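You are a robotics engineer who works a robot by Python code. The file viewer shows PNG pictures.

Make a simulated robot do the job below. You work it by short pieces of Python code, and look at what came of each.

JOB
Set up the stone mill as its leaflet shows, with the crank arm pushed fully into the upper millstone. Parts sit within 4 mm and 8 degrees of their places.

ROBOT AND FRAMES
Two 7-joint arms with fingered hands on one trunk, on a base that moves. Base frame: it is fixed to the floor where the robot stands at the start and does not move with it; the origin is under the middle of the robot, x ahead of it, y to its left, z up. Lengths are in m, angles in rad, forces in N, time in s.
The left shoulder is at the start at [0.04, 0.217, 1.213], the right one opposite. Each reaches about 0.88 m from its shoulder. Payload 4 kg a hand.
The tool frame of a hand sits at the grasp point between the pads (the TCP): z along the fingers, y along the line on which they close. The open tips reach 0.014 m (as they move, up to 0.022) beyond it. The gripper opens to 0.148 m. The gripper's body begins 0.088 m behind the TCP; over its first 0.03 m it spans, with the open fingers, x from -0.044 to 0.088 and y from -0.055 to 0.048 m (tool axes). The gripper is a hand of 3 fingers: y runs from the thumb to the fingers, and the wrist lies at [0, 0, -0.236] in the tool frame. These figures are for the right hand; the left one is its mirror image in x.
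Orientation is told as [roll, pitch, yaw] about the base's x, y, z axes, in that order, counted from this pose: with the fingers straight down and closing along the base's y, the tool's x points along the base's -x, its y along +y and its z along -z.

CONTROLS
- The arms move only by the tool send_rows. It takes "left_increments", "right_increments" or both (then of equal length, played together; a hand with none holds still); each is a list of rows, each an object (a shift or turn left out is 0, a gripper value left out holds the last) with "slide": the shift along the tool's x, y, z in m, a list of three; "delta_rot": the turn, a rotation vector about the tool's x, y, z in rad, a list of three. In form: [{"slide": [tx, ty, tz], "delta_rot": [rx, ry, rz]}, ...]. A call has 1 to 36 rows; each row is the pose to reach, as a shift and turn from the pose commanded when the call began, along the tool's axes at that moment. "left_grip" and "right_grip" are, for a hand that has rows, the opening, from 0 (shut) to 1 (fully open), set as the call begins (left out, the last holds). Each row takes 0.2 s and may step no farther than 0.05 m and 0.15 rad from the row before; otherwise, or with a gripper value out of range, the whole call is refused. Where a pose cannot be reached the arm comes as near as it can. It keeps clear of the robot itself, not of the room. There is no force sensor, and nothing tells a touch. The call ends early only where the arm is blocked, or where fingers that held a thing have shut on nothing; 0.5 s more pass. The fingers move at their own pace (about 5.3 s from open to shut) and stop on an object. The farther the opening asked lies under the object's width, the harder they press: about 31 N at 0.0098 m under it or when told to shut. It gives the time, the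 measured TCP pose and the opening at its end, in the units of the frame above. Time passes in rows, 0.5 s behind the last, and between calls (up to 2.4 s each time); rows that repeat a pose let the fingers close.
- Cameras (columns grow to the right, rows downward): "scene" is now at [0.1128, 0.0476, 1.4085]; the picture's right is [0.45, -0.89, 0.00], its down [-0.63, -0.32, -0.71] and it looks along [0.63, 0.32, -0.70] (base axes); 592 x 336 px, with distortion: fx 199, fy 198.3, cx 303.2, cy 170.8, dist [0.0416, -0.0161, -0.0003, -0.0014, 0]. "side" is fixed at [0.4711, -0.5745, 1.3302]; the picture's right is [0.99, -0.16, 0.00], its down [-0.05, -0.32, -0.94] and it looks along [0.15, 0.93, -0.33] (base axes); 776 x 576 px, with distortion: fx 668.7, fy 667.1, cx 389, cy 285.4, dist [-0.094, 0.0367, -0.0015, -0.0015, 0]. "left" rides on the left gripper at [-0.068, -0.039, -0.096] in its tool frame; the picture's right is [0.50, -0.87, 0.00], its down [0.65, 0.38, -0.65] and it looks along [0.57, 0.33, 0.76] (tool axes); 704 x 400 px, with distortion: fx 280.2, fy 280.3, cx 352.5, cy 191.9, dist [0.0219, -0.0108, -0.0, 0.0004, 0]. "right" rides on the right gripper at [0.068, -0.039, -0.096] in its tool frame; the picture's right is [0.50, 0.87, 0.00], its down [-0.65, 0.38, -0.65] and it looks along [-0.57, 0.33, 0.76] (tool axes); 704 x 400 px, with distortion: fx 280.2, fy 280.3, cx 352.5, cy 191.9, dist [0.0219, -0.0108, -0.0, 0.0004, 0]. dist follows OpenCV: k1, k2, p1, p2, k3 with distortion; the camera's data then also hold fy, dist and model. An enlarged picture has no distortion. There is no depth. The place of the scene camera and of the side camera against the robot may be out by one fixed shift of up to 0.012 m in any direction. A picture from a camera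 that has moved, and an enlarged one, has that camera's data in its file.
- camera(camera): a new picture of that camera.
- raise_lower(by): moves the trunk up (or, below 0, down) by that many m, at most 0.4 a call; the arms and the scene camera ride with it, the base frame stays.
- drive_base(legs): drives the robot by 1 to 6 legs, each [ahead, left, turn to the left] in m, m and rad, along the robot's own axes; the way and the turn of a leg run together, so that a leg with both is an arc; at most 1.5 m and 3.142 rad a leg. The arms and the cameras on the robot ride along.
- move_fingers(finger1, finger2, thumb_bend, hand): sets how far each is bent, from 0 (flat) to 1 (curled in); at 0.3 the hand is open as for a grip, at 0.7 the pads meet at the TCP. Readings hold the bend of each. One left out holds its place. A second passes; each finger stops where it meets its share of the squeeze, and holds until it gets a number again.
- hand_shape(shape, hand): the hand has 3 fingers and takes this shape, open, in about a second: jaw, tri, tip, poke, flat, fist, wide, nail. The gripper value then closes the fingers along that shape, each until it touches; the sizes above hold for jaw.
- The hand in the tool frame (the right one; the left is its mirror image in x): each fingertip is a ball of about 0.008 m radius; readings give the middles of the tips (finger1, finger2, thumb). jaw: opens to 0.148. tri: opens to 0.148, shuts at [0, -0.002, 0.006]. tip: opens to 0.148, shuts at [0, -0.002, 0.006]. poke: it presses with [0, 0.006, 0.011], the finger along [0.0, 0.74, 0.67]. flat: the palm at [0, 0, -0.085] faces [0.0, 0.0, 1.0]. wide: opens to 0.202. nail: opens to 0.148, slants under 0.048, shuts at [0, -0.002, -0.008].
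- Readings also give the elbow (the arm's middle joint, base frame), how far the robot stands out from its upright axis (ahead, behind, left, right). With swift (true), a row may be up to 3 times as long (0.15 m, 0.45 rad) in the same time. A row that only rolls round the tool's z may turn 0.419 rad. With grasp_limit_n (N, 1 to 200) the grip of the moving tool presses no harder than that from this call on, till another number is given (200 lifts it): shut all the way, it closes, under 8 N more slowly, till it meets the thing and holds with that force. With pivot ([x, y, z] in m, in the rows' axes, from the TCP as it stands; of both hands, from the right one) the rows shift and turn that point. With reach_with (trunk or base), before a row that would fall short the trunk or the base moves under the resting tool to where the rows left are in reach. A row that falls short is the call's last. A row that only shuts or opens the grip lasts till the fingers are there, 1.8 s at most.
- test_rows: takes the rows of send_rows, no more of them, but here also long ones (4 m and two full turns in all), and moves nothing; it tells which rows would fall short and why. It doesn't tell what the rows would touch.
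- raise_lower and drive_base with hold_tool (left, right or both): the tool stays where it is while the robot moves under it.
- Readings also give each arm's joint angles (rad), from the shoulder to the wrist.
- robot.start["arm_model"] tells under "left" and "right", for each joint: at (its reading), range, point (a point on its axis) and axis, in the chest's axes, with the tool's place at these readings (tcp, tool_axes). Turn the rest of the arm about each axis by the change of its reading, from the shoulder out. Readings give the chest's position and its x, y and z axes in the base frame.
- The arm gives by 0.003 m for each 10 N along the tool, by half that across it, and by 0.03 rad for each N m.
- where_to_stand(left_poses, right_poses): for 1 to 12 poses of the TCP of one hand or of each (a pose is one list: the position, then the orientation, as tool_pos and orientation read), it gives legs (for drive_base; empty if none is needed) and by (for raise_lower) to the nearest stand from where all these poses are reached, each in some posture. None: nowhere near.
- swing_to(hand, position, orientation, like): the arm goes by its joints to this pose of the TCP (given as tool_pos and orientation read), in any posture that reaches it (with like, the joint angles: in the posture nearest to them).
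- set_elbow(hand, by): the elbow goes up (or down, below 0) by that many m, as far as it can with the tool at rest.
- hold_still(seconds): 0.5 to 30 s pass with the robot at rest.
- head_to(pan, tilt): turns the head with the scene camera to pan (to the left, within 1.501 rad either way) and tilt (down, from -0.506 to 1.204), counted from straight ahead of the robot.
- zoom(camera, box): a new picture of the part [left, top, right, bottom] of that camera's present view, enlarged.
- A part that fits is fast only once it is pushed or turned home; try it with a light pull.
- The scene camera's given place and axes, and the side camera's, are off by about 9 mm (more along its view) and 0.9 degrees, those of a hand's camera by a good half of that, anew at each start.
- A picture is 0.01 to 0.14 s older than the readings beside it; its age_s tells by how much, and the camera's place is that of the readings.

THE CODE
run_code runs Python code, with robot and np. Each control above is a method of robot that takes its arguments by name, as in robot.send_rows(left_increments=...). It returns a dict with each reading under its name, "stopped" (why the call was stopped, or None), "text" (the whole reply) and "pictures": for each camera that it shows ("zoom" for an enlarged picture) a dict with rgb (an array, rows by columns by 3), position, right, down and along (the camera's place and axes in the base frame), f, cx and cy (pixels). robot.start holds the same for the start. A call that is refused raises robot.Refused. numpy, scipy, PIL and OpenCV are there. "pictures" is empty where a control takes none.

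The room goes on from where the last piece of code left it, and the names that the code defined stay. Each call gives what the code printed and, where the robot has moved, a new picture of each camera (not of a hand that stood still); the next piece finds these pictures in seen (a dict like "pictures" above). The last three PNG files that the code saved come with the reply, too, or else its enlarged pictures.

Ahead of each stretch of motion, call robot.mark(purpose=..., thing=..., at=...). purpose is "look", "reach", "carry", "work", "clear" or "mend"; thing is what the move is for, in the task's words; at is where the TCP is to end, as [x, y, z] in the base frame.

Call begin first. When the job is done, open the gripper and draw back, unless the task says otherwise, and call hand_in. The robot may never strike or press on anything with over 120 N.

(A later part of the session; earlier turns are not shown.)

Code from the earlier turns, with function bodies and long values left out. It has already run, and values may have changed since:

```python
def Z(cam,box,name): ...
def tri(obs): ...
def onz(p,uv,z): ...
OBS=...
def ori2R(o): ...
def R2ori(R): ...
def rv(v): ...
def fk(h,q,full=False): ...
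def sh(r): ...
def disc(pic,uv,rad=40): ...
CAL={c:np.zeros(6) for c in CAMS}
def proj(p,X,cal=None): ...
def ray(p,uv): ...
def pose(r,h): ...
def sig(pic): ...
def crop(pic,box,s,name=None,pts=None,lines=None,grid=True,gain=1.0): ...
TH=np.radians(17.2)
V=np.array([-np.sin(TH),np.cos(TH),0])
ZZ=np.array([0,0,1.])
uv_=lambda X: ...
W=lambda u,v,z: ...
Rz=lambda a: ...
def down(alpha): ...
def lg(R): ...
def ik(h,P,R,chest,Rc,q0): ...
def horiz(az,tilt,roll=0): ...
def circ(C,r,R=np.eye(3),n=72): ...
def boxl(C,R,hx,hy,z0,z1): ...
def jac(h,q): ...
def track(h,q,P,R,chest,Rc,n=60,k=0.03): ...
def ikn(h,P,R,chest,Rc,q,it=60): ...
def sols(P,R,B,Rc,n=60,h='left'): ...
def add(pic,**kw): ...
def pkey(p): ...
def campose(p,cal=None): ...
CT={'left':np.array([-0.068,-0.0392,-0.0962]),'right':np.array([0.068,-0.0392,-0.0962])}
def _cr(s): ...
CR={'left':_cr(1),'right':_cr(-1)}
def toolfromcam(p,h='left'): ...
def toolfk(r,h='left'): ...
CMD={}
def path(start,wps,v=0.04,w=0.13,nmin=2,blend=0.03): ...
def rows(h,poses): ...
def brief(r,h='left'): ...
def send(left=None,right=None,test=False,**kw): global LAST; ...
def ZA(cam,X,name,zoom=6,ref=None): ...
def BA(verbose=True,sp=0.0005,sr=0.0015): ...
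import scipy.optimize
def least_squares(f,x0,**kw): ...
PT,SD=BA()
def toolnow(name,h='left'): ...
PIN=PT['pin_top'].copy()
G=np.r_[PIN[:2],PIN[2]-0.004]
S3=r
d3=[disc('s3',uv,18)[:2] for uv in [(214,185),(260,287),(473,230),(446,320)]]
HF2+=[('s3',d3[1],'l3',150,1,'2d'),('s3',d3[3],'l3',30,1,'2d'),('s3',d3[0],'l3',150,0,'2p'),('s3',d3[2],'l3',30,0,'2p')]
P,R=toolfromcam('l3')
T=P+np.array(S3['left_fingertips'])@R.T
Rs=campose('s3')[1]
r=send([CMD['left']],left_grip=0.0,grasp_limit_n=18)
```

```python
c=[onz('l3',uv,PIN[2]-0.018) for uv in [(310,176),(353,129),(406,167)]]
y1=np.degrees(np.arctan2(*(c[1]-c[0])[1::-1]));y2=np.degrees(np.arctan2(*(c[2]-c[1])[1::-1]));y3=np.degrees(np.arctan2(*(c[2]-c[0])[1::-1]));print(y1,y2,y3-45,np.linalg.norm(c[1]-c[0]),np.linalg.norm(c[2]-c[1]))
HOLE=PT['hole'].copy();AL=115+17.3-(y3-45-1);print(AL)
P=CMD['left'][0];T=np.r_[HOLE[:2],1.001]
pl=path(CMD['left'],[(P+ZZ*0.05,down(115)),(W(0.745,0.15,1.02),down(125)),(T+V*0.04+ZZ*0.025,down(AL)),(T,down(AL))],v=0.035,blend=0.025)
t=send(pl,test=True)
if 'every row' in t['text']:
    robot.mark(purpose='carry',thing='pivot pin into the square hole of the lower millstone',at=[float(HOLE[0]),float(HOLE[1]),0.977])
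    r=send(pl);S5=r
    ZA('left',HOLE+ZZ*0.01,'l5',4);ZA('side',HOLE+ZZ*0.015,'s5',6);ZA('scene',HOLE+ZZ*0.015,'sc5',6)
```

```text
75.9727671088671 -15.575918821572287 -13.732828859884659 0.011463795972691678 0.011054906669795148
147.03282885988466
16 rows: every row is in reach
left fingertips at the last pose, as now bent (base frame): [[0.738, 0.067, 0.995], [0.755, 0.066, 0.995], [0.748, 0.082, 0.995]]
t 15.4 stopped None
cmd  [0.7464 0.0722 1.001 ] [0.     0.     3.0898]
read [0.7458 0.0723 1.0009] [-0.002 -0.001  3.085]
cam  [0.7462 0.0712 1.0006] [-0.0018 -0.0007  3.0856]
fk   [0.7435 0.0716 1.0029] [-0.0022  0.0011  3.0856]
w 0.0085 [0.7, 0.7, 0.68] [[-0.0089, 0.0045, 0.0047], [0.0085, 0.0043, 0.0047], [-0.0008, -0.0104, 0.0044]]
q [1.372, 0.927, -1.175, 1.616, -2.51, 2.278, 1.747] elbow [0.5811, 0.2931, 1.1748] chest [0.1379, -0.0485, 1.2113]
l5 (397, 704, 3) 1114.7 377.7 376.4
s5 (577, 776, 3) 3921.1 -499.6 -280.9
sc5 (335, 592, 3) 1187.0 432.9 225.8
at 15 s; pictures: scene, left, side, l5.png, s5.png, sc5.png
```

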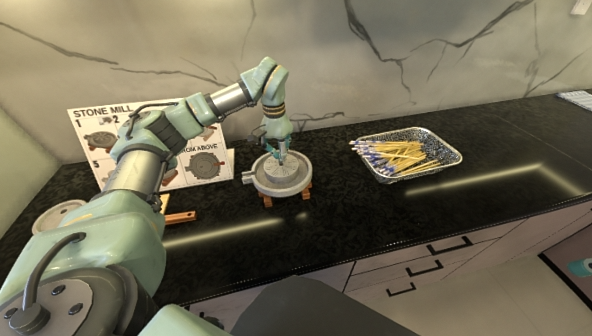

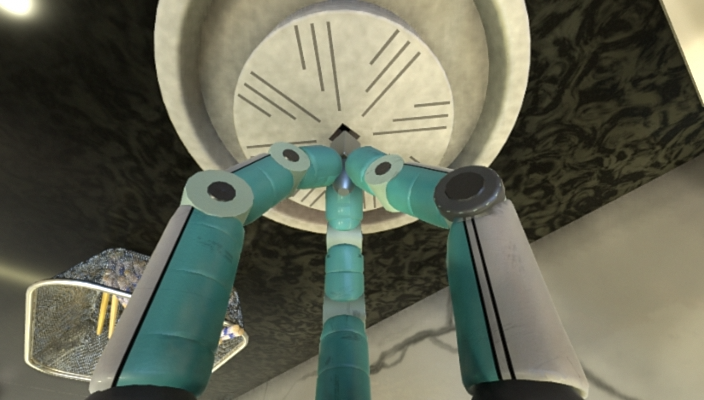

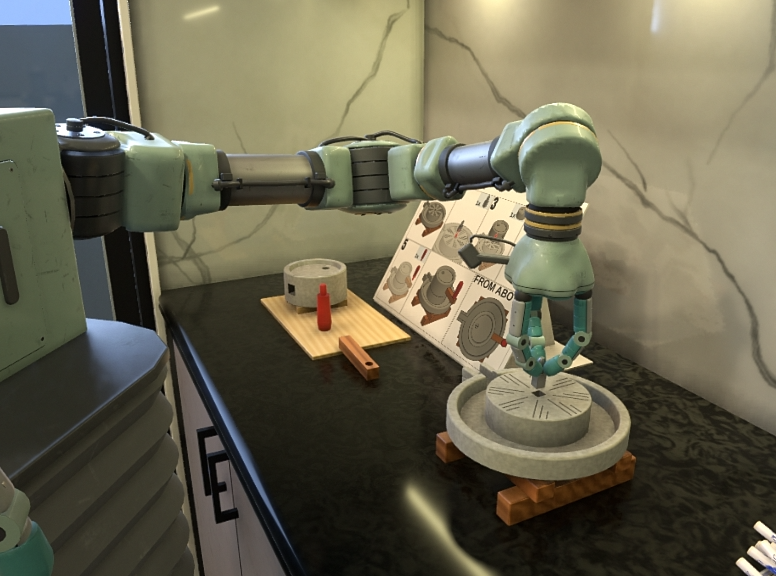

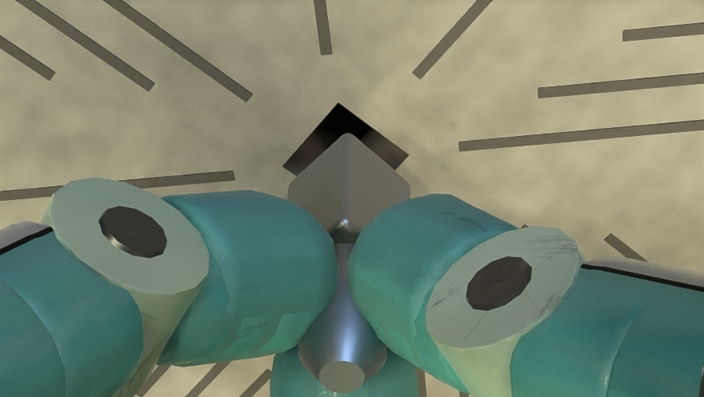

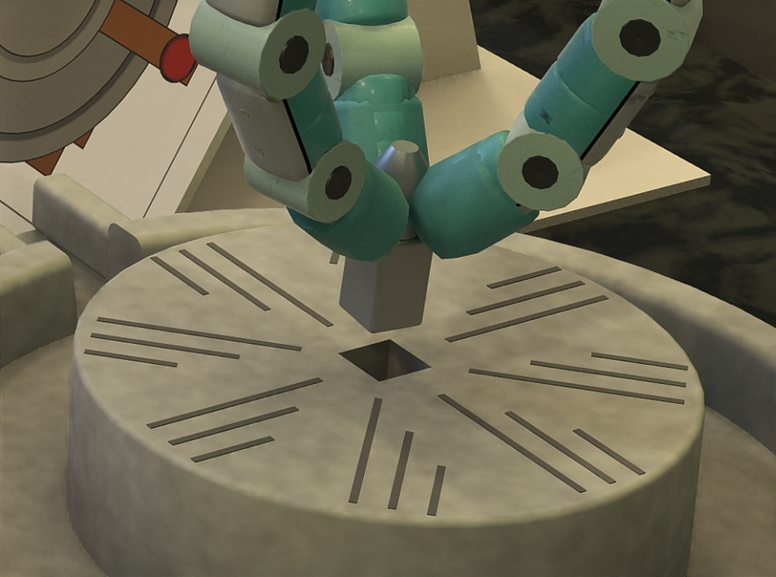

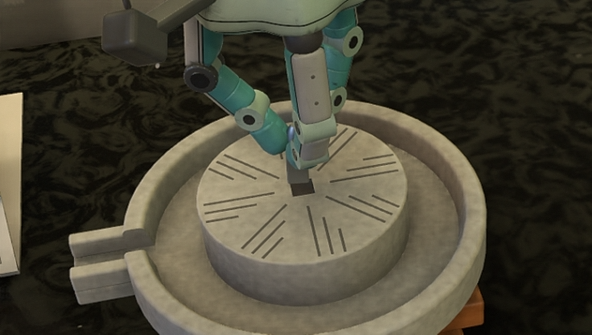

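```python
add('l5',hole1=(338.5,102),hole4=(282.5,168),hole2=(409.5,155.5))
add('s5',hole1=(338,353.5),hole2=(389.5,339),hole3=(431.5,366.5),hole4=(379.5,381.5))
add('l5',g1=(326,54),g2=(417,76.5),g3=(459,146.5),g4=(251,97.5),g5=(235,175.5),g6=(538.5,93),g7=(623,35.5),g8=(152,87),g9=(52.5,76.5))
add('s5',g1=(301,349),g2=(330,325),g3=(333,262),g4=(321,380),g5=(378,399),g8=(297,409),g9=(272,438.5))
for k in ['g1','g2','g3','g4','g5','g8','g9']: print(k,tri(OBS[k]))
OBS.pop('g3');OBS.pop('g6');OBS.pop('g7')
d5=[disc('s5',uv,25)[:2] for uv in [(294,54),(338,183),(640,37),(540,172)]];print(d5)
HF2+=[('s5',d5[1],'l5',150,1,'5d'),('l5',(133,232),'l5',150,1,'5d'),('s5',d5[3],'l5',30,1,'5e')]
PT,SD=BA()
for k in ['hole','hole1','hole2','hole3','hole4','feed','h_top','arm_hole']: print(k,PT[k],SD[k])
crop('s5',(320,230,450,395),5,'a',gain=1.3);crop('l5',(260,85,430,250),5,'b',gain=1.3)
```

```text
l5 hole1 [-8.  -0.1]
l5 hole4 [-9.7  2.4]
l5 hole2 [-7.1  0.5]
s5 hole1 [0.3 0.3]
s5 hole2 [ 0.3 -0.1]
s5 hole3 [ 0.4 -0.7]
s5 hole4 [ 0.8 -0. ]
g1 (array([0.7314, 0.078 , 0.9603]), [0.2, 0.2])
g2 (array([0.7405, 0.0862, 0.9604]), [0.1, 0.1])
g3 (array([0.7432, 0.0891, 0.9737]), [2.0, 2.0])
g4 (array([0.731 , 0.0661, 0.96  ]), [0.2, 0.2])
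g5 (array([0.7391, 0.057 , 0.9602]), [0.2, 0.2])
g8 (array([0.7225, 0.0561, 0.9601]), [0.2, 0.2])
g9 (array([0.7141, 0.0463, 0.9601]), [0.2, 0.2])
[(np.float64(293.9), np.float64(54.8)), (np.float64(338.3), np.float64(182.6)), (np.float64(639.6), np.float64(37.6)), (np.float64(539.6), np.float64(172.0))]
left [-0.0003 -0.0005 -0.0002  0.001  -0.0005  0.0003]
left [-0.0004 -0.0002 -0.0001  0.0004 -0.0005 -0.0002]
left [-0.0004 -0.0002  0.0002 -0.0006  0.0005  0.0008]
left [ 0.0005  0.0001 -0.0003 -0.0001  0.0005 -0.    ]
right [ 0.0002 -0.0006 -0.0005 -0.0004  0.0002  0.0007]
right [-0.0002 -0.0001  0.0003  0.0003 -0.0006 -0.0001]
scene [-0.0001 -0.      0.0001  0.0006  0.0002  0.0001]
scene [ 0.      0.     -0.0001 -0.0006 -0.0004  0.    ]
side [-0.0036 -0.002   0.0039 -0.0037 -0.0008  0.0037] [0.0008 0.0009 0.0008 0.0009 0.0009 0.0009]
scene [-0.0065 -0.0103 -0.0028 -0.0011 -0.0122  0.0091] [0.0009 0.0009 0.0008 0.0016 0.0017 0.0016]
right [-0.0003  0.0005  0.003   0.0005 -0.0008  0.0014] [0.0002 0.0004 0.0005 0.0013 0.0015 0.0013]
left [ 0.0031 -0.0002 -0.0007  0.0013  0.0055  0.0081] [0.0003 0.0004 0.0005 0.0018 0.0017 0.0014]
joints [ 0.0666 -0.0469  0.0092  0.0783 -0.0148  0.0084] [ 0.0384 -0.0082  0.0513 -0.0397  0.0271 -0.008   0.027  -0.008 ] cost 40.378646025160485
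hole [0.7464 0.0717 0.9595] [0.0006 0.0006 0.0008]
hole1 [0.7385 0.0759 0.9595] [0.0004 0.0005 0.0007]
hole2 [0.7505 0.0795 0.9596] [0.0005 0.0005 0.0007]
hole3 [0.7544 0.0678 0.9594] [0.0005 0.0007 0.0008]
hole4 [0.7422 0.0637 0.9596] [0.0005 0.0005 0.0007]
feed [0.546  0.6707 0.932 ] [0.0006 0.0018 0.0011]
h_top [0.5303 0.5194 0.9516] [0.0005 0.001  0.0009]
arm_hole [0.5863 0.3453 0.8795] [0.0004 0.0007 0.0008]
at 15 s; pictures: a.png, b.png
```

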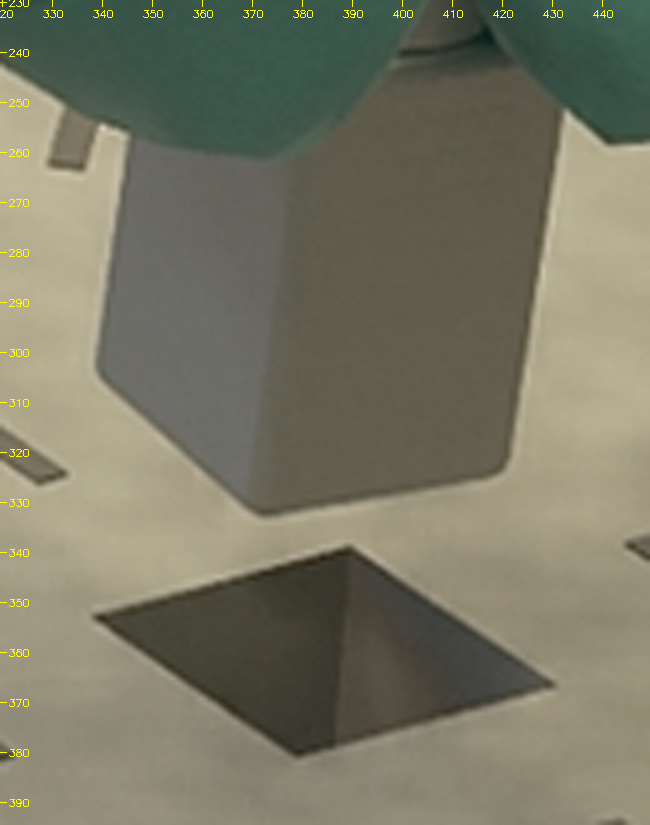

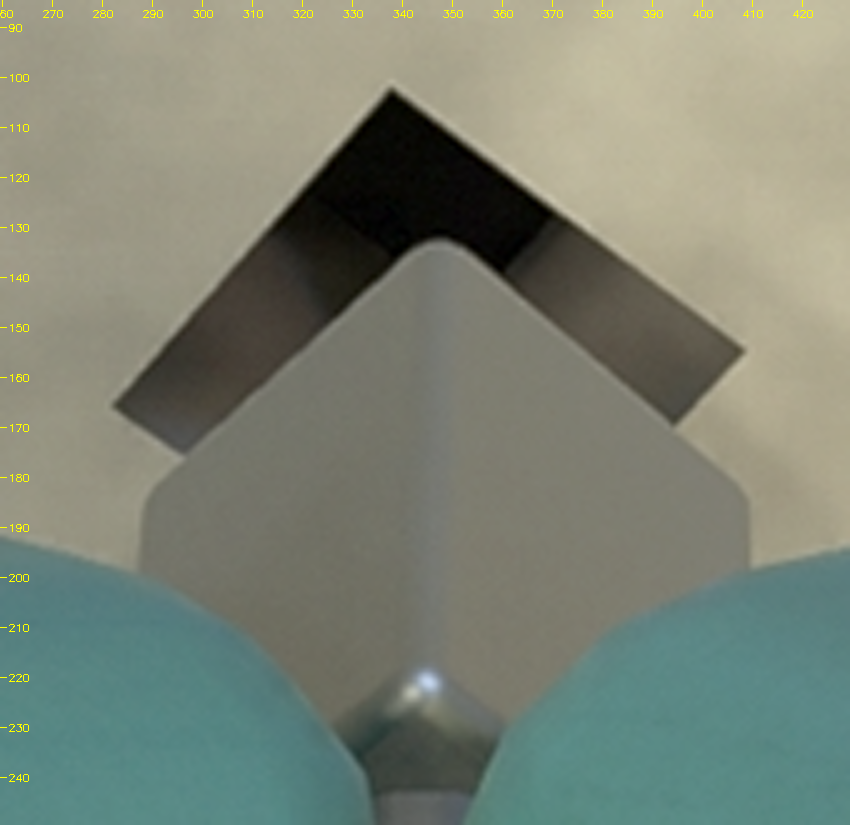

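```python
def sdbox(X,h,r):
    q=np.abs(X)-(np.array(h)-r);return np.linalg.norm(np.maximum(q,0),axis=-1)+np.minimum(q.max(-1),0)-r
def silres(pic,uv,C,R,sdf,span=0.03):
    o,d=ray(pic,uv);t0=(C-o)@d
    for k in range(3):
        t=t0+np.linspace(-span,span,41);s=sdf((o+t[:,None]*d-C)@R);t0=t[s.argmin()];span/=15
    return s.min()
def fitpin(sil,tops,x0):
    def f(x):
        C=x[:3];R=rv(x[3:6])@Rz(TH);sd=lambda X:sdbox(X-[0,0,0.0094],[x[6],x[6],0.0094],0.0008)
        r=[silres(p,uv,C,R,sd) for p,l in sil.items() for uv in l]
        for p,uv in tops.items():
            o,d=ray(p,uv);r+=list(np.cross(C+R[:,2]*x[7]-o,d))
        r+=[(x[6]-0.00575)*0.5,(x[7]-0.0365)*0.2]
        return np.array(r)*1000
    o=scipy.optimize.least_squares(f,np.r_[x0,0,0,0,0.00575,0.0365],x_scale=[.001]*3+[.05]*3+[.001]*2,diff_step=None,jac='3-point');print(o.x,np.degrees(o.x[3:6]),np.round(o.fun,2))
    return o.x[:3],rv(o.x[3:6])@Rz(TH)
sil={'s5':[(345,260),(342,280),(339.5,298),(345,310.5),(365,329),(380,331.5),(415,325),(422.5,315),(427,285),(431.5,256)],'l5':[(297,175),(320,155),(339,137),(360,139),(380,157),(400,174),(409.5,193),(287.5,193)]}
Cp,Rp=fitpin(sil,{'l5':(341.5,376.5),'s5':(404.5,147)},HOLE+ZZ*0.008)
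HOLE=np.mean([PT['hole%d'%i] for i in (1,2,3,4)],0);print(HOLE,Cp-HOLE)
print([np.degrees(np.arctan2(*(PT[b]-PT[a])[1::-1])) for a,b in [('hole1','hole2'),('hole4','hole1'),('hole4','hole3')]])
L=[boxl(Cp,Rp,.00575,.00575,0,.0188)]
crop('s5',(300,120,470,395),3,'a',lines=L);crop('l5',(260,85,430,397),3,'b',lines=L);crop('sc5',(260,110,340,210),8,'c',lines=L)
```

```text
[ 0.7452  0.0732  0.9685  0.0466  0.0478 -0.0954  0.0059  0.0368] [ 2.6702  2.7378 -5.4656] [-0.12 -0.1  -0.13 -0.06  0.   -0.08 -0.18  0.09  0.05  0.05  0.1   0.06  0.18  0.16  0.07  0.08 -0.14  0.03  0.    0.07 -0.03  0.05 -0.03 -0.02
  0.09  0.06]
[0.7464 0.0717 0.9595] [-0.0012  0.0014  0.009 ]
[np.float64(16.924417618536), np.float64(107.24714640994034), np.float64(18.45420836273531)]
at 15 s; pictures: a.png, b.png, c.png
```

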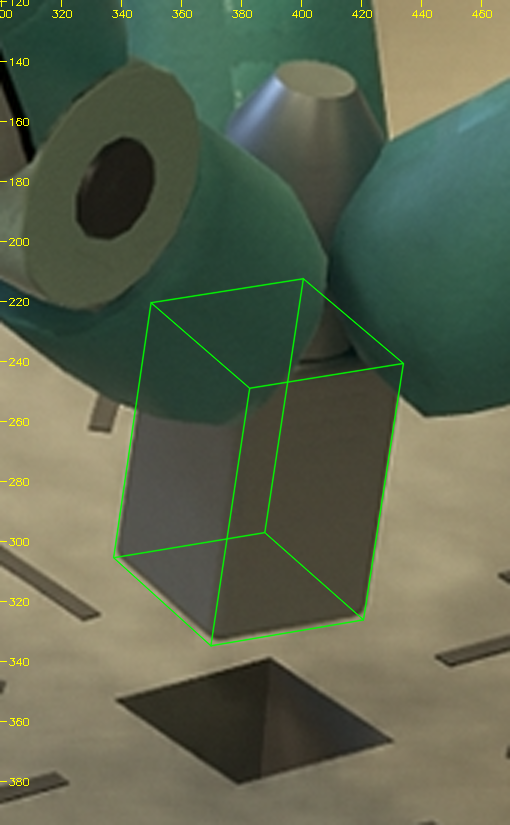

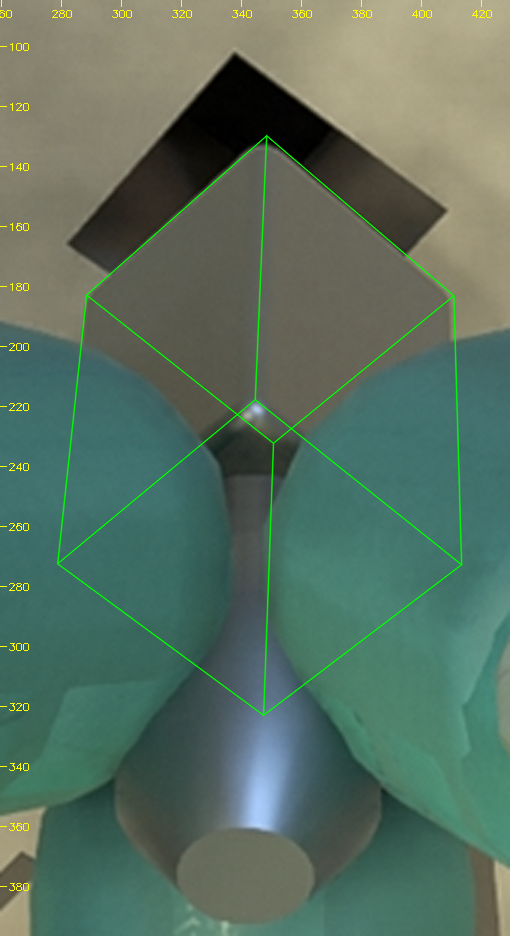

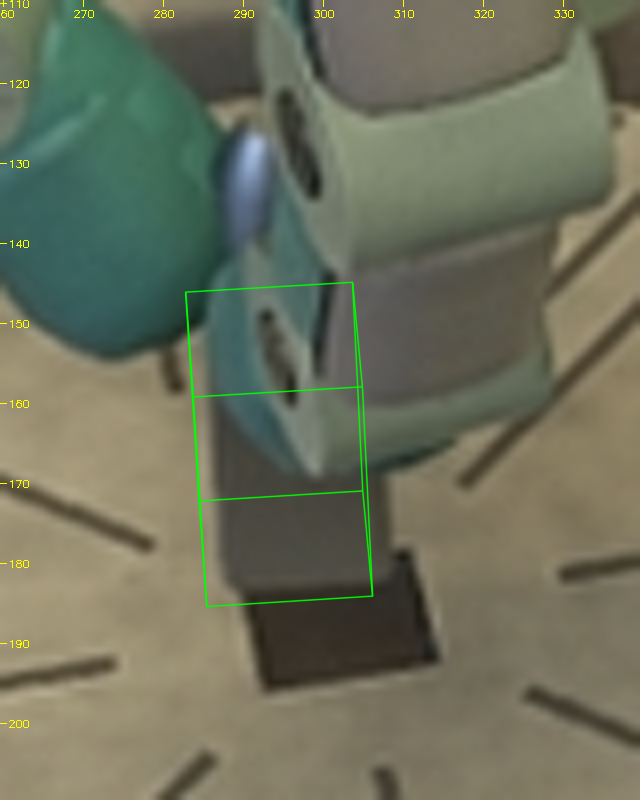

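```python
def corr(Cp,Rp,Ct,Rt,h='left'):
    D=Rt@Rp.T;P,R=CMD[h];return Ct+D@(P-Cp),D@R
T=corr(Cp,Rp,HOLE+ZZ*0.0025,Rz(np.radians(17.3)))
r=send(path(CMD['left'],[T],v=0.01,w=0.06));S6=r
ZA('left',HOLE+ZZ*0.017,'l6',4);Z('side',[474,333,603,429],'s6')
L=[boxl(HOLE+ZZ*0.0025,Rz(TH),.00575,.00575,0,.0188)]
crop('s6',(300,150,470,400),3,'a',lines=L,pts=[PT['hole%d'%i] for i in (1,3,4)]+[PT['g1'],PT['g5']]);crop('l6',(240,30,460,397),2,'b',lines=L,pts=[PT['hole%d'%i] for i in (1,2,4)]+[PT['g1'],PT['g2'],PT['g4']])
```

```text
t 16.7 stopped None
cmd  [0.7461 0.0723 0.9945] [ 0.0464  0.0479 -3.0951]
read [0.7468 0.0726 0.9922] [ 0.046  0.044 -3.095]
cam  [0.7474 0.0729 0.9916] [ 0.0444  0.0426 -3.0944]
fk   [0.7437 0.072  0.9951] [ 0.0438  0.047  -3.0951]
w 0.0086 [0.7, 0.7, 0.68] [[-0.0089, 0.0045, 0.0047], [0.0085, 0.0043, 0.0047], [-0.0008, -0.0104, 0.0044]]
q [1.292, 0.955, -1.089, 1.676, -2.519, 2.218, 1.894] elbow [0.5788, 0.3059, 1.1602] chest [0.1379, -0.0484, 1.2113]
l6 (397, 704, 3) 1113.8 397.3 312.9
s6 (577, 776, 3) 3921.1 -499.6 -280.9
at 17 s; pictures: scene, left, side, s6.png, a.png, b.png
```

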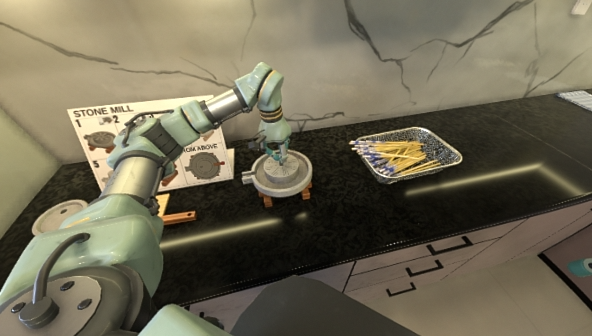

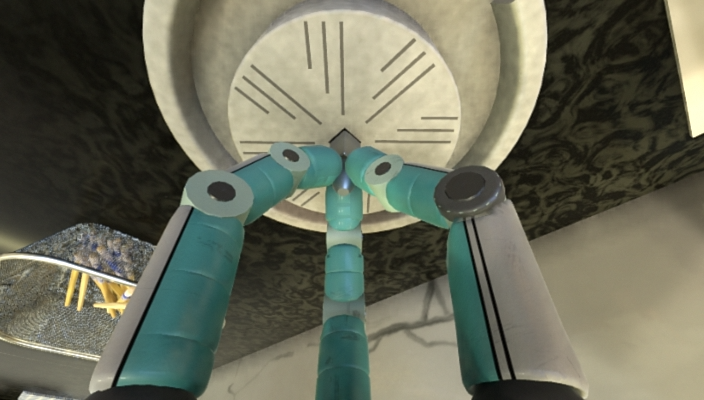

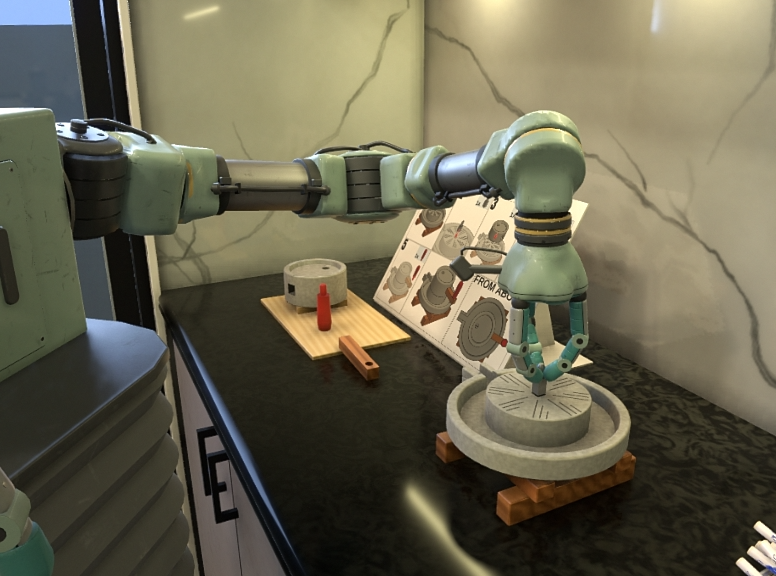

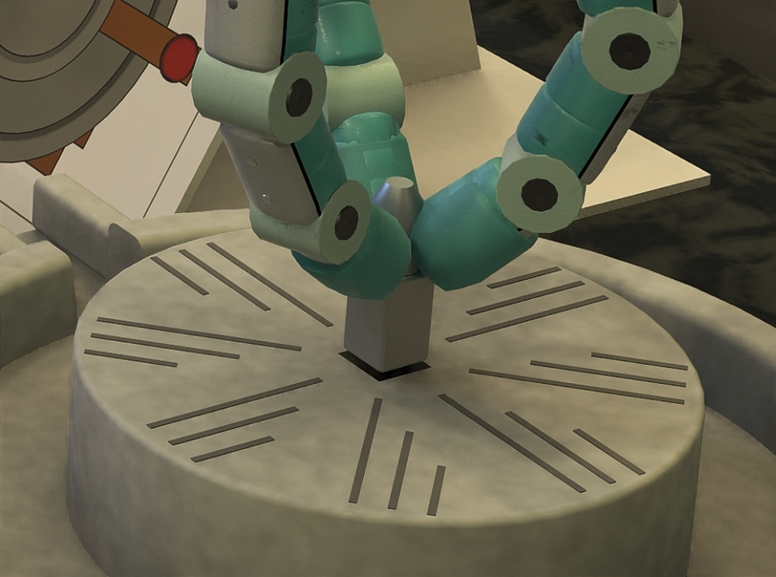

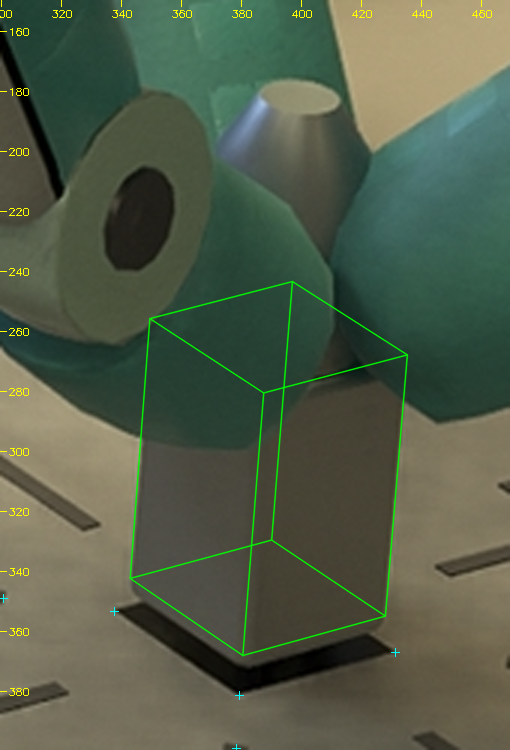

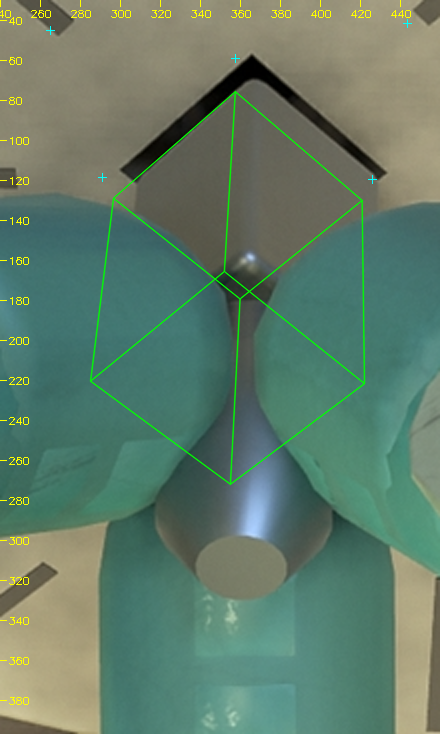

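```python
P,R=CMD['left']
r=send(path(CMD['left'],[(P-ZZ*0.016,R)],v=0.003));S7=r
ZA('left',HOLE+ZZ*0.005,'l7',4);Z('side',[474,333,603,429],'s7')
print(proj('s7',HOLE+ZZ*0.018),proj('s7',HOLE+ZZ*0.0225))
```

```text
t 18.3 stopped None
cmd  [0.7461 0.0723 0.9785] [ 0.0464  0.0479 -3.0951]
read [0.7478 0.0704 0.9776] [ 0.046  0.042 -3.094]
cam  [0.7474 0.0727 0.9776] [ 0.0446  0.0427 -3.0953]
fk   [0.7435 0.0715 0.9809] [ 0.0446  0.0461 -3.0958]
w 0.0086 [0.7, 0.7, 0.68] [[-0.0076, 0.0051, 0.005], [0.0085, 0.0043, 0.0047], [-0.0008, -0.0104, 0.0044]]
q [1.255, 0.953, -1.08, 1.676, -2.52, 2.185, 1.909] elbow [0.5737, 0.3039, 1.1571] chest [0.1376, -0.0485, 1.2113]
l7 (397, 704, 3) 1112.8 397.3 304.9
s7 (577, 776, 3) 3921.1 -499.6 -280.9
[391.0095 277.0807] [392.6832 256.1419]
at 18 s; pictures: scene, left, side, l7.png, s7.png
```

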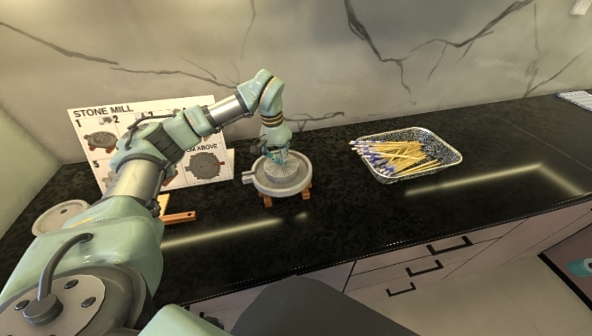

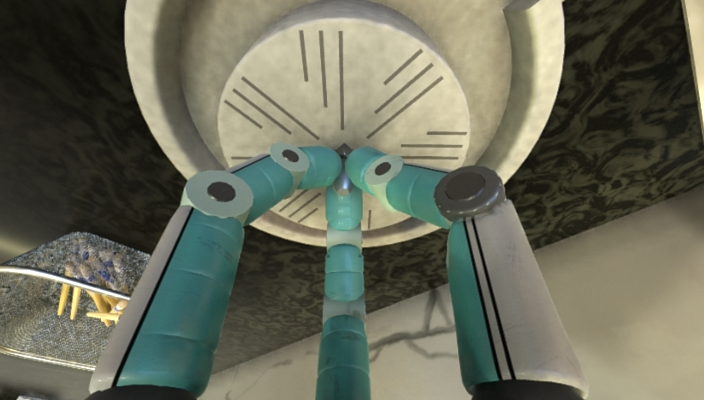

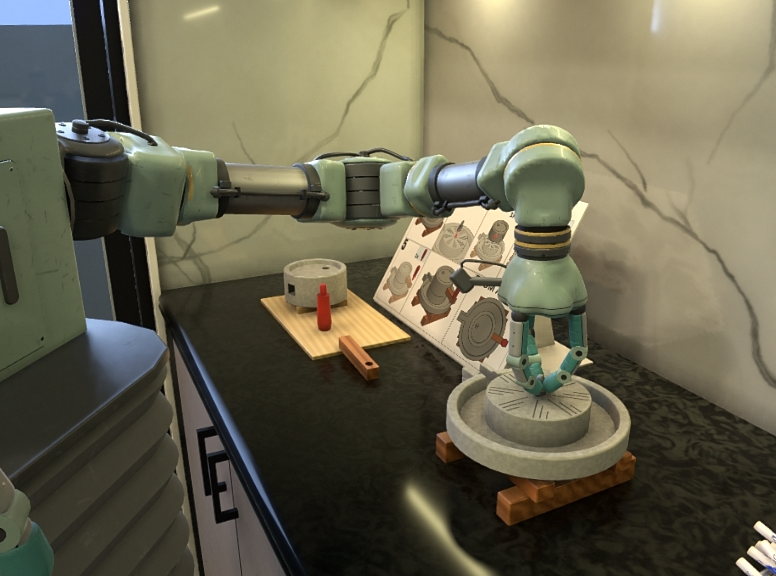

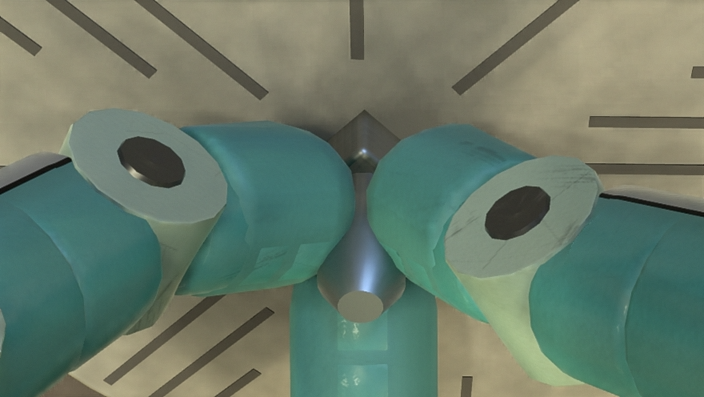

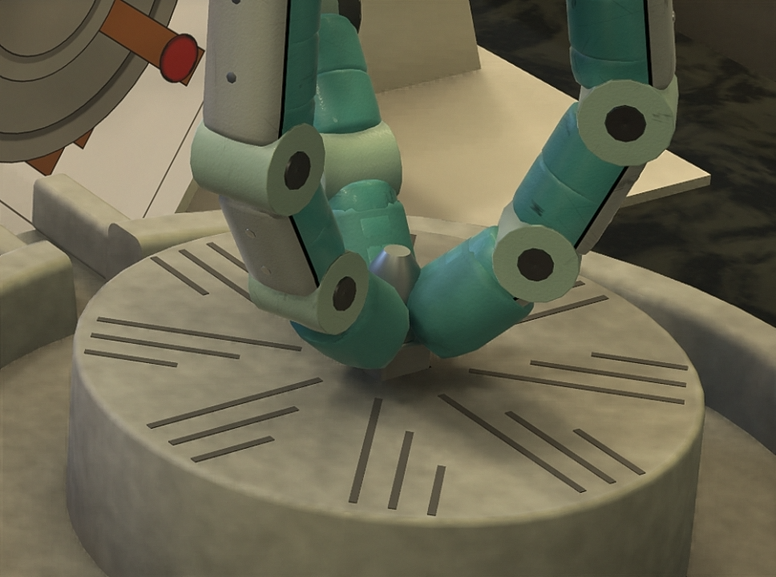

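```python
P,R=CMD['left']
r=send([(P-ZZ*0.0015,R),(P-ZZ*0.003,R)])
Z('side',[474,333,603,429],'s8a')
robot.mark(purpose='clear',thing='pivot pin',at=[float(a) for a in CMD['left'][0]])
r=send([CMD['left']],left_grip=0.2);S8=r
ZA('left',HOLE+ZZ*0.005,'l8',4);Z('side',[474,333,603,429],'s8')
```

```text
t 19.1 stopped None
cmd  [0.7461 0.0723 0.9755] [ 0.0464  0.0479 -3.0951]
read [0.7461 0.0719 0.9743] [ 0.045  0.045 -3.094]
cam  [0.7464 0.0719 0.9733] [ 0.046   0.0453 -3.0958]
fk   [0.7432 0.0718 0.9771] [ 0.0451  0.0484 -3.0956]
w 0.0086 [0.7, 0.7, 0.68] [[-0.0076, 0.0051, 0.005], [0.0085, 0.0043, 0.0047], [-0.0008, -0.0104, 0.0044]]
q [1.243, 0.955, -1.075, 1.682, -2.522, 2.176, 1.916] elbow [0.5734, 0.3058, 1.1507] chest [0.138, -0.0485, 1.2113]
s8a (577, 776, 3) 3921.1 -499.6 -280.9
t 20.7 stopped None
cmd  [0.7461 0.0723 0.9755] [ 0.0464  0.0479 -3.0951]
read [0.746  0.072  0.9739] [ 0.044  0.043 -3.097]
cam  [0.7463 0.072  0.9728] [ 0.0445  0.0442 -3.0963]
fk   [0.7429 0.0724 0.9764] [ 0.0421  0.0472 -3.0965]
w 0.029 [0.7, 0.71, 0.62] [[-0.0097, 0.0056, 0.0011], [0.009, 0.0057, 0.0008], [0.0005, -0.0158, 0.0014]]
q [1.244, 0.955, -1.079, 1.681, -2.522, 2.176, 1.915] elbow [0.5734, 0.3058, 1.1507] chest [0.1378, -0.0484, 1.2113]
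l8 (397, 704, 3) 1113.8 385.5 273.3
s8 (577, 776, 3) 3921.1 -499.6 -280.9
at 21 s; pictures: scene, left, side, s8a.png, l8.png, s8.png
```

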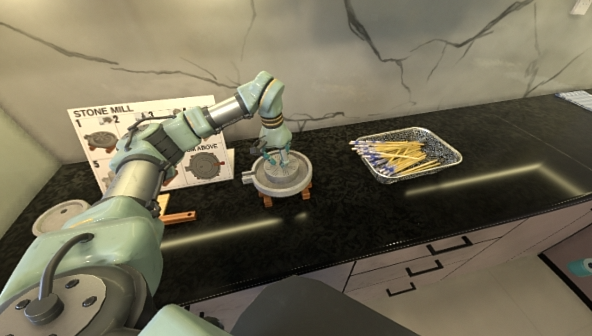

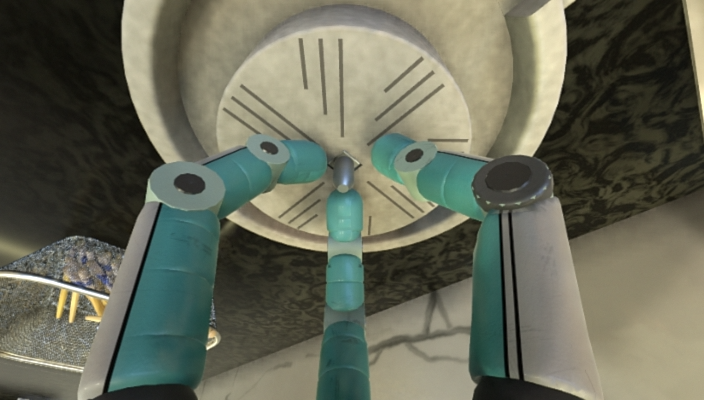

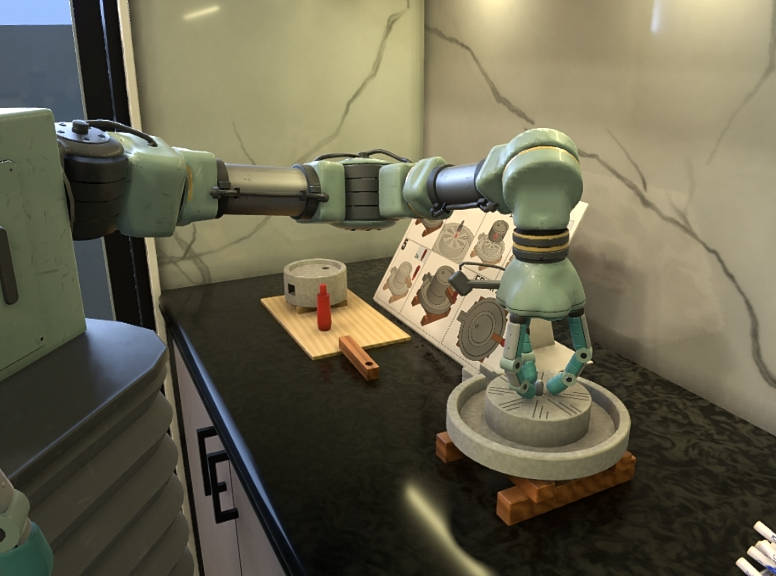

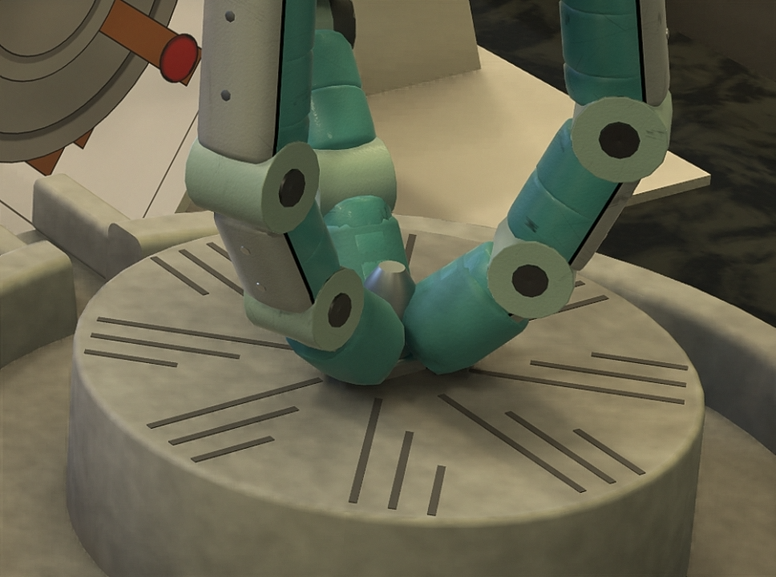

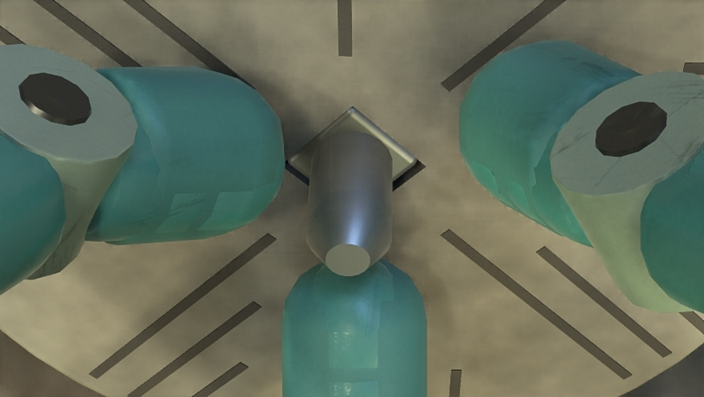

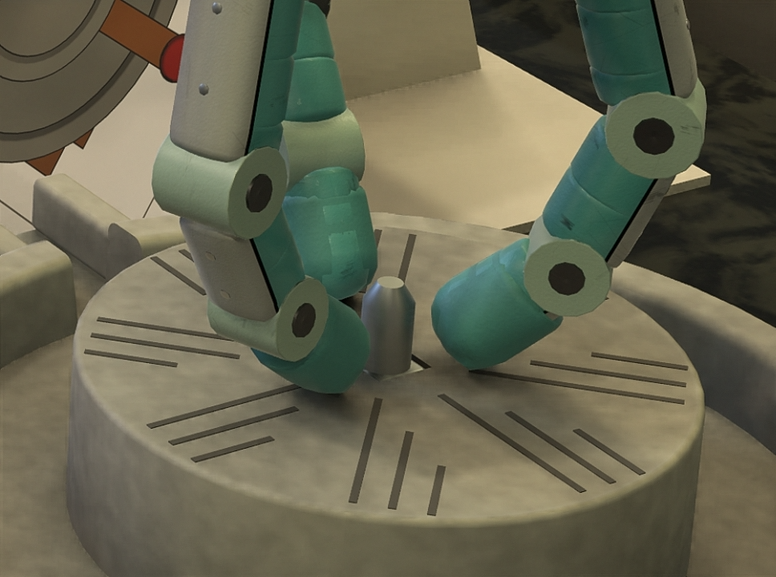

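```python
print(tri([('s8',(391,283)),('l8',(347.5,259.5))]),HOLE)
def sdcyl(X,rad,h,r):
    q=np.stack([np.hypot(X[...,0],X[...,1])-(rad-r),np.abs(X[...,2]-h/2)-(h/2-r)],-1);return np.linalg.norm(np.maximum(q,0),axis=-1)+np.minimum(q.max(-1),0)-r
sil={'s_stone':[(155.5,170),(159,240),(162,295),(533.5,150),(535,220),(536,290),(350,82),(250,92),(450,88),(300,372),(200,352),(490,347)],
'l1_b':[(192,230),(215,187),(260,144),(310,139),(350,145),(410,175),(445,225),(425,300),(400,348),(330,365),(250,347),(190,306),(173,270)],
'sc_parts':[(160,50.5),(120,57),(200,57),(226,100),(234,130),(220,177),(185,195)]}
def f(x):
    return [1000*silres(p,uv,x[:3],np.eye(3),lambda X:sdcyl(X,x[3],x[4],0.0025),0.09) for p,l in sil.items() for uv in l]
o=scipy.optimize.least_squares(f,[0.524,0.655,0.881,0.058,0.056],x_scale=0.001);print(o.x,np.round(o.fun,1))
SC=o.x[:3].copy();SR,SH=o.x[3:]
def oncyl(pic,uv,C,rad):
    o,d=ray(pic,uv);a=d[:2]@d[:2];e=(o-C)[:2];b=e@d[:2];t=(-b-np.sqrt(b*b-a*(e@e-rad*rad)))/a;X=o+t*d-C
    return round(float(np.degrees(np.arctan2(X[1],X[0]))),1),round(float(X[2]),4)
print([oncyl('s_stone',uv,SC,SR) for uv in [(180,228),(222,243),(225,305),(183,289)]],[oncyl('l1_b',uv,SC,SR) for uv in [(427,227),(415,254),(426,280),(437,252)]])
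print(PT['feed']-SC,np.degrees(np.arctan2(*(PT['feed']-SC)[1::-1]))-180,uv_(SC))
L=[[circ(SC,SR),circ(SC+ZZ*SH,SR)]]
crop('s_stone',(100,50,600,430),1.5,'a',lines=L);crop('l1_b',(150,110,470,380),2.5,'b',lines=L)
```

```text
(array([0.7462, 0.0718, 0.9759]), [0.5, 0.5]) [0.7464 0.0717 0.9595]
[0.5242 0.654  0.8802 0.06   0.0596] [-0.1  0.1  0.2  0.4  0.3  0.1 -0.1  0.2  0.2 -0.5 -0.2  0.3 -0.7  0.5  0.6 -0.2  0.  -0.6 -0.5  0.1  0.8 -0.  -0.9 -0.9 -0.1  0.2  0.2  0.7 -0.2
 -1.4  1.4 -0.4]
[(-152.7, 0.0407), (-132.8, 0.0406), (-132.9, 0.0202), (-153.0, 0.0203)] [(-132.8, 0.0203), (-131.6, 0.0402), (-151.3, 0.041), (-152.4, 0.0205)]
[0.0218 0.0166 0.0517] -142.6556707015947 [0.6942 0.4698 0.8802]
at 21 s; pictures: a.png, b.png
```

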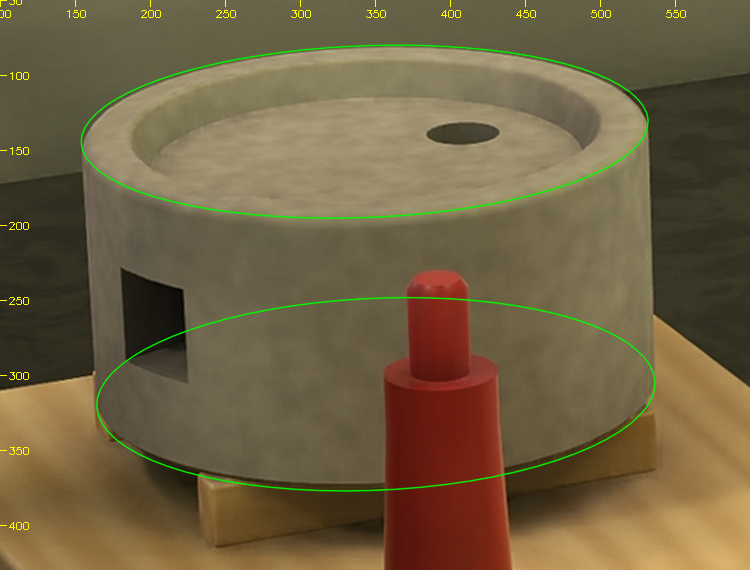

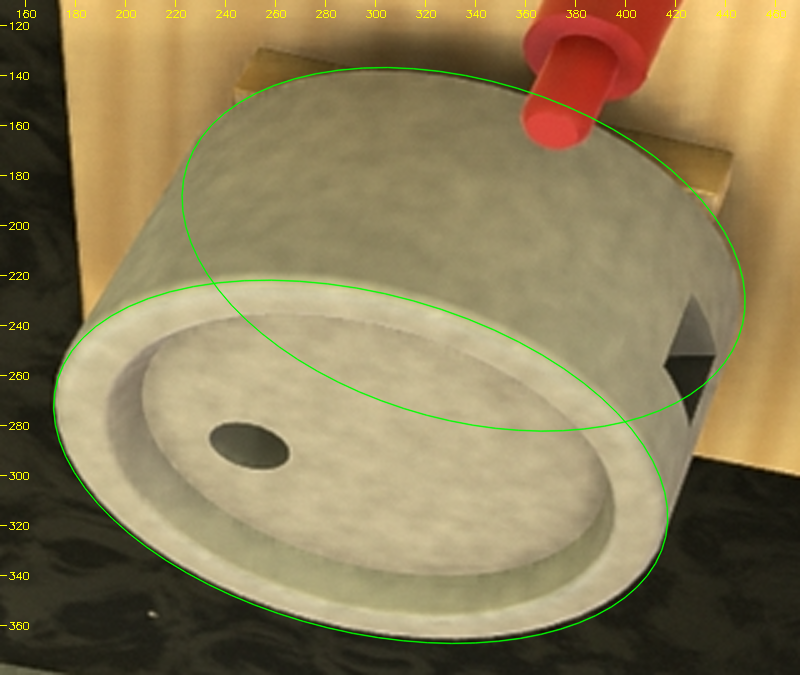

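```python
P,R=CMD['left'];T=np.r_[SC[:2],0.972]
pl=path(CMD['left'],[(P+ZZ*0.06,down(150)),(T-V*0.05+ZZ*0.045,down(100)),(T,down(97))],v=0.037,blend=0.025)
t=send(pl,test=True)
if 'every row' in t['text']:
    robot.mark(purpose='reach',thing='upper millstone',at=[float(SC[0]),float(SC[1]),0.915])
    r=send(pl,left_grip=1.0);S9=r
    ZA('left',SC+ZZ*0.04,'l9',1.6);Z('side',[258,235,387,331],'s9')
    L=[[circ(SC,SR),circ(SC+ZZ*SH,SR)]]
    crop('l9',(0,0,704,397),1.5,'a',lines=L,pts=[PT['feed'],PT['h_top']])
```

```text
21 rows: every row is in reach
left fingertips at the last pose, as now bent (base frame): [[0.514, 0.658, 0.972], [0.526, 0.643, 0.972], [0.537, 0.663, 0.971]]
t 25.5 stopped None
cmd  [0.5242 0.654  0.972 ] [0.     0.     2.2166]
read [0.5254 0.6545 0.9735] [ 0.004 -0.006  2.213]
cam  [0.5249 0.6551 0.9742] [ 0.0073 -0.0039  2.2122]
fk   [0.5214 0.6538 0.9772] [ 0.0026 -0.0035  2.2133]
w 0.1478 [0.3, 0.3, 0.3] [[-0.071, 0.0413, 0.0059], [0.071, 0.0414, 0.006], [0.0, -0.0821, 0.0057]]
q [1.347, 1.967, -1.536, 1.086, -1.963, 1.763, -0.384] elbow [0.2949, 0.4984, 1.237] chest [0.1361, -0.0471, 1.2116]
l9 (397, 704, 3) 447.5 365.6 299.2
s9 (577, 776, 3) 3997.2 786.6 302.5
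at 26 s; pictures: scene, left, side, l9.png, s9.png, a.png
```

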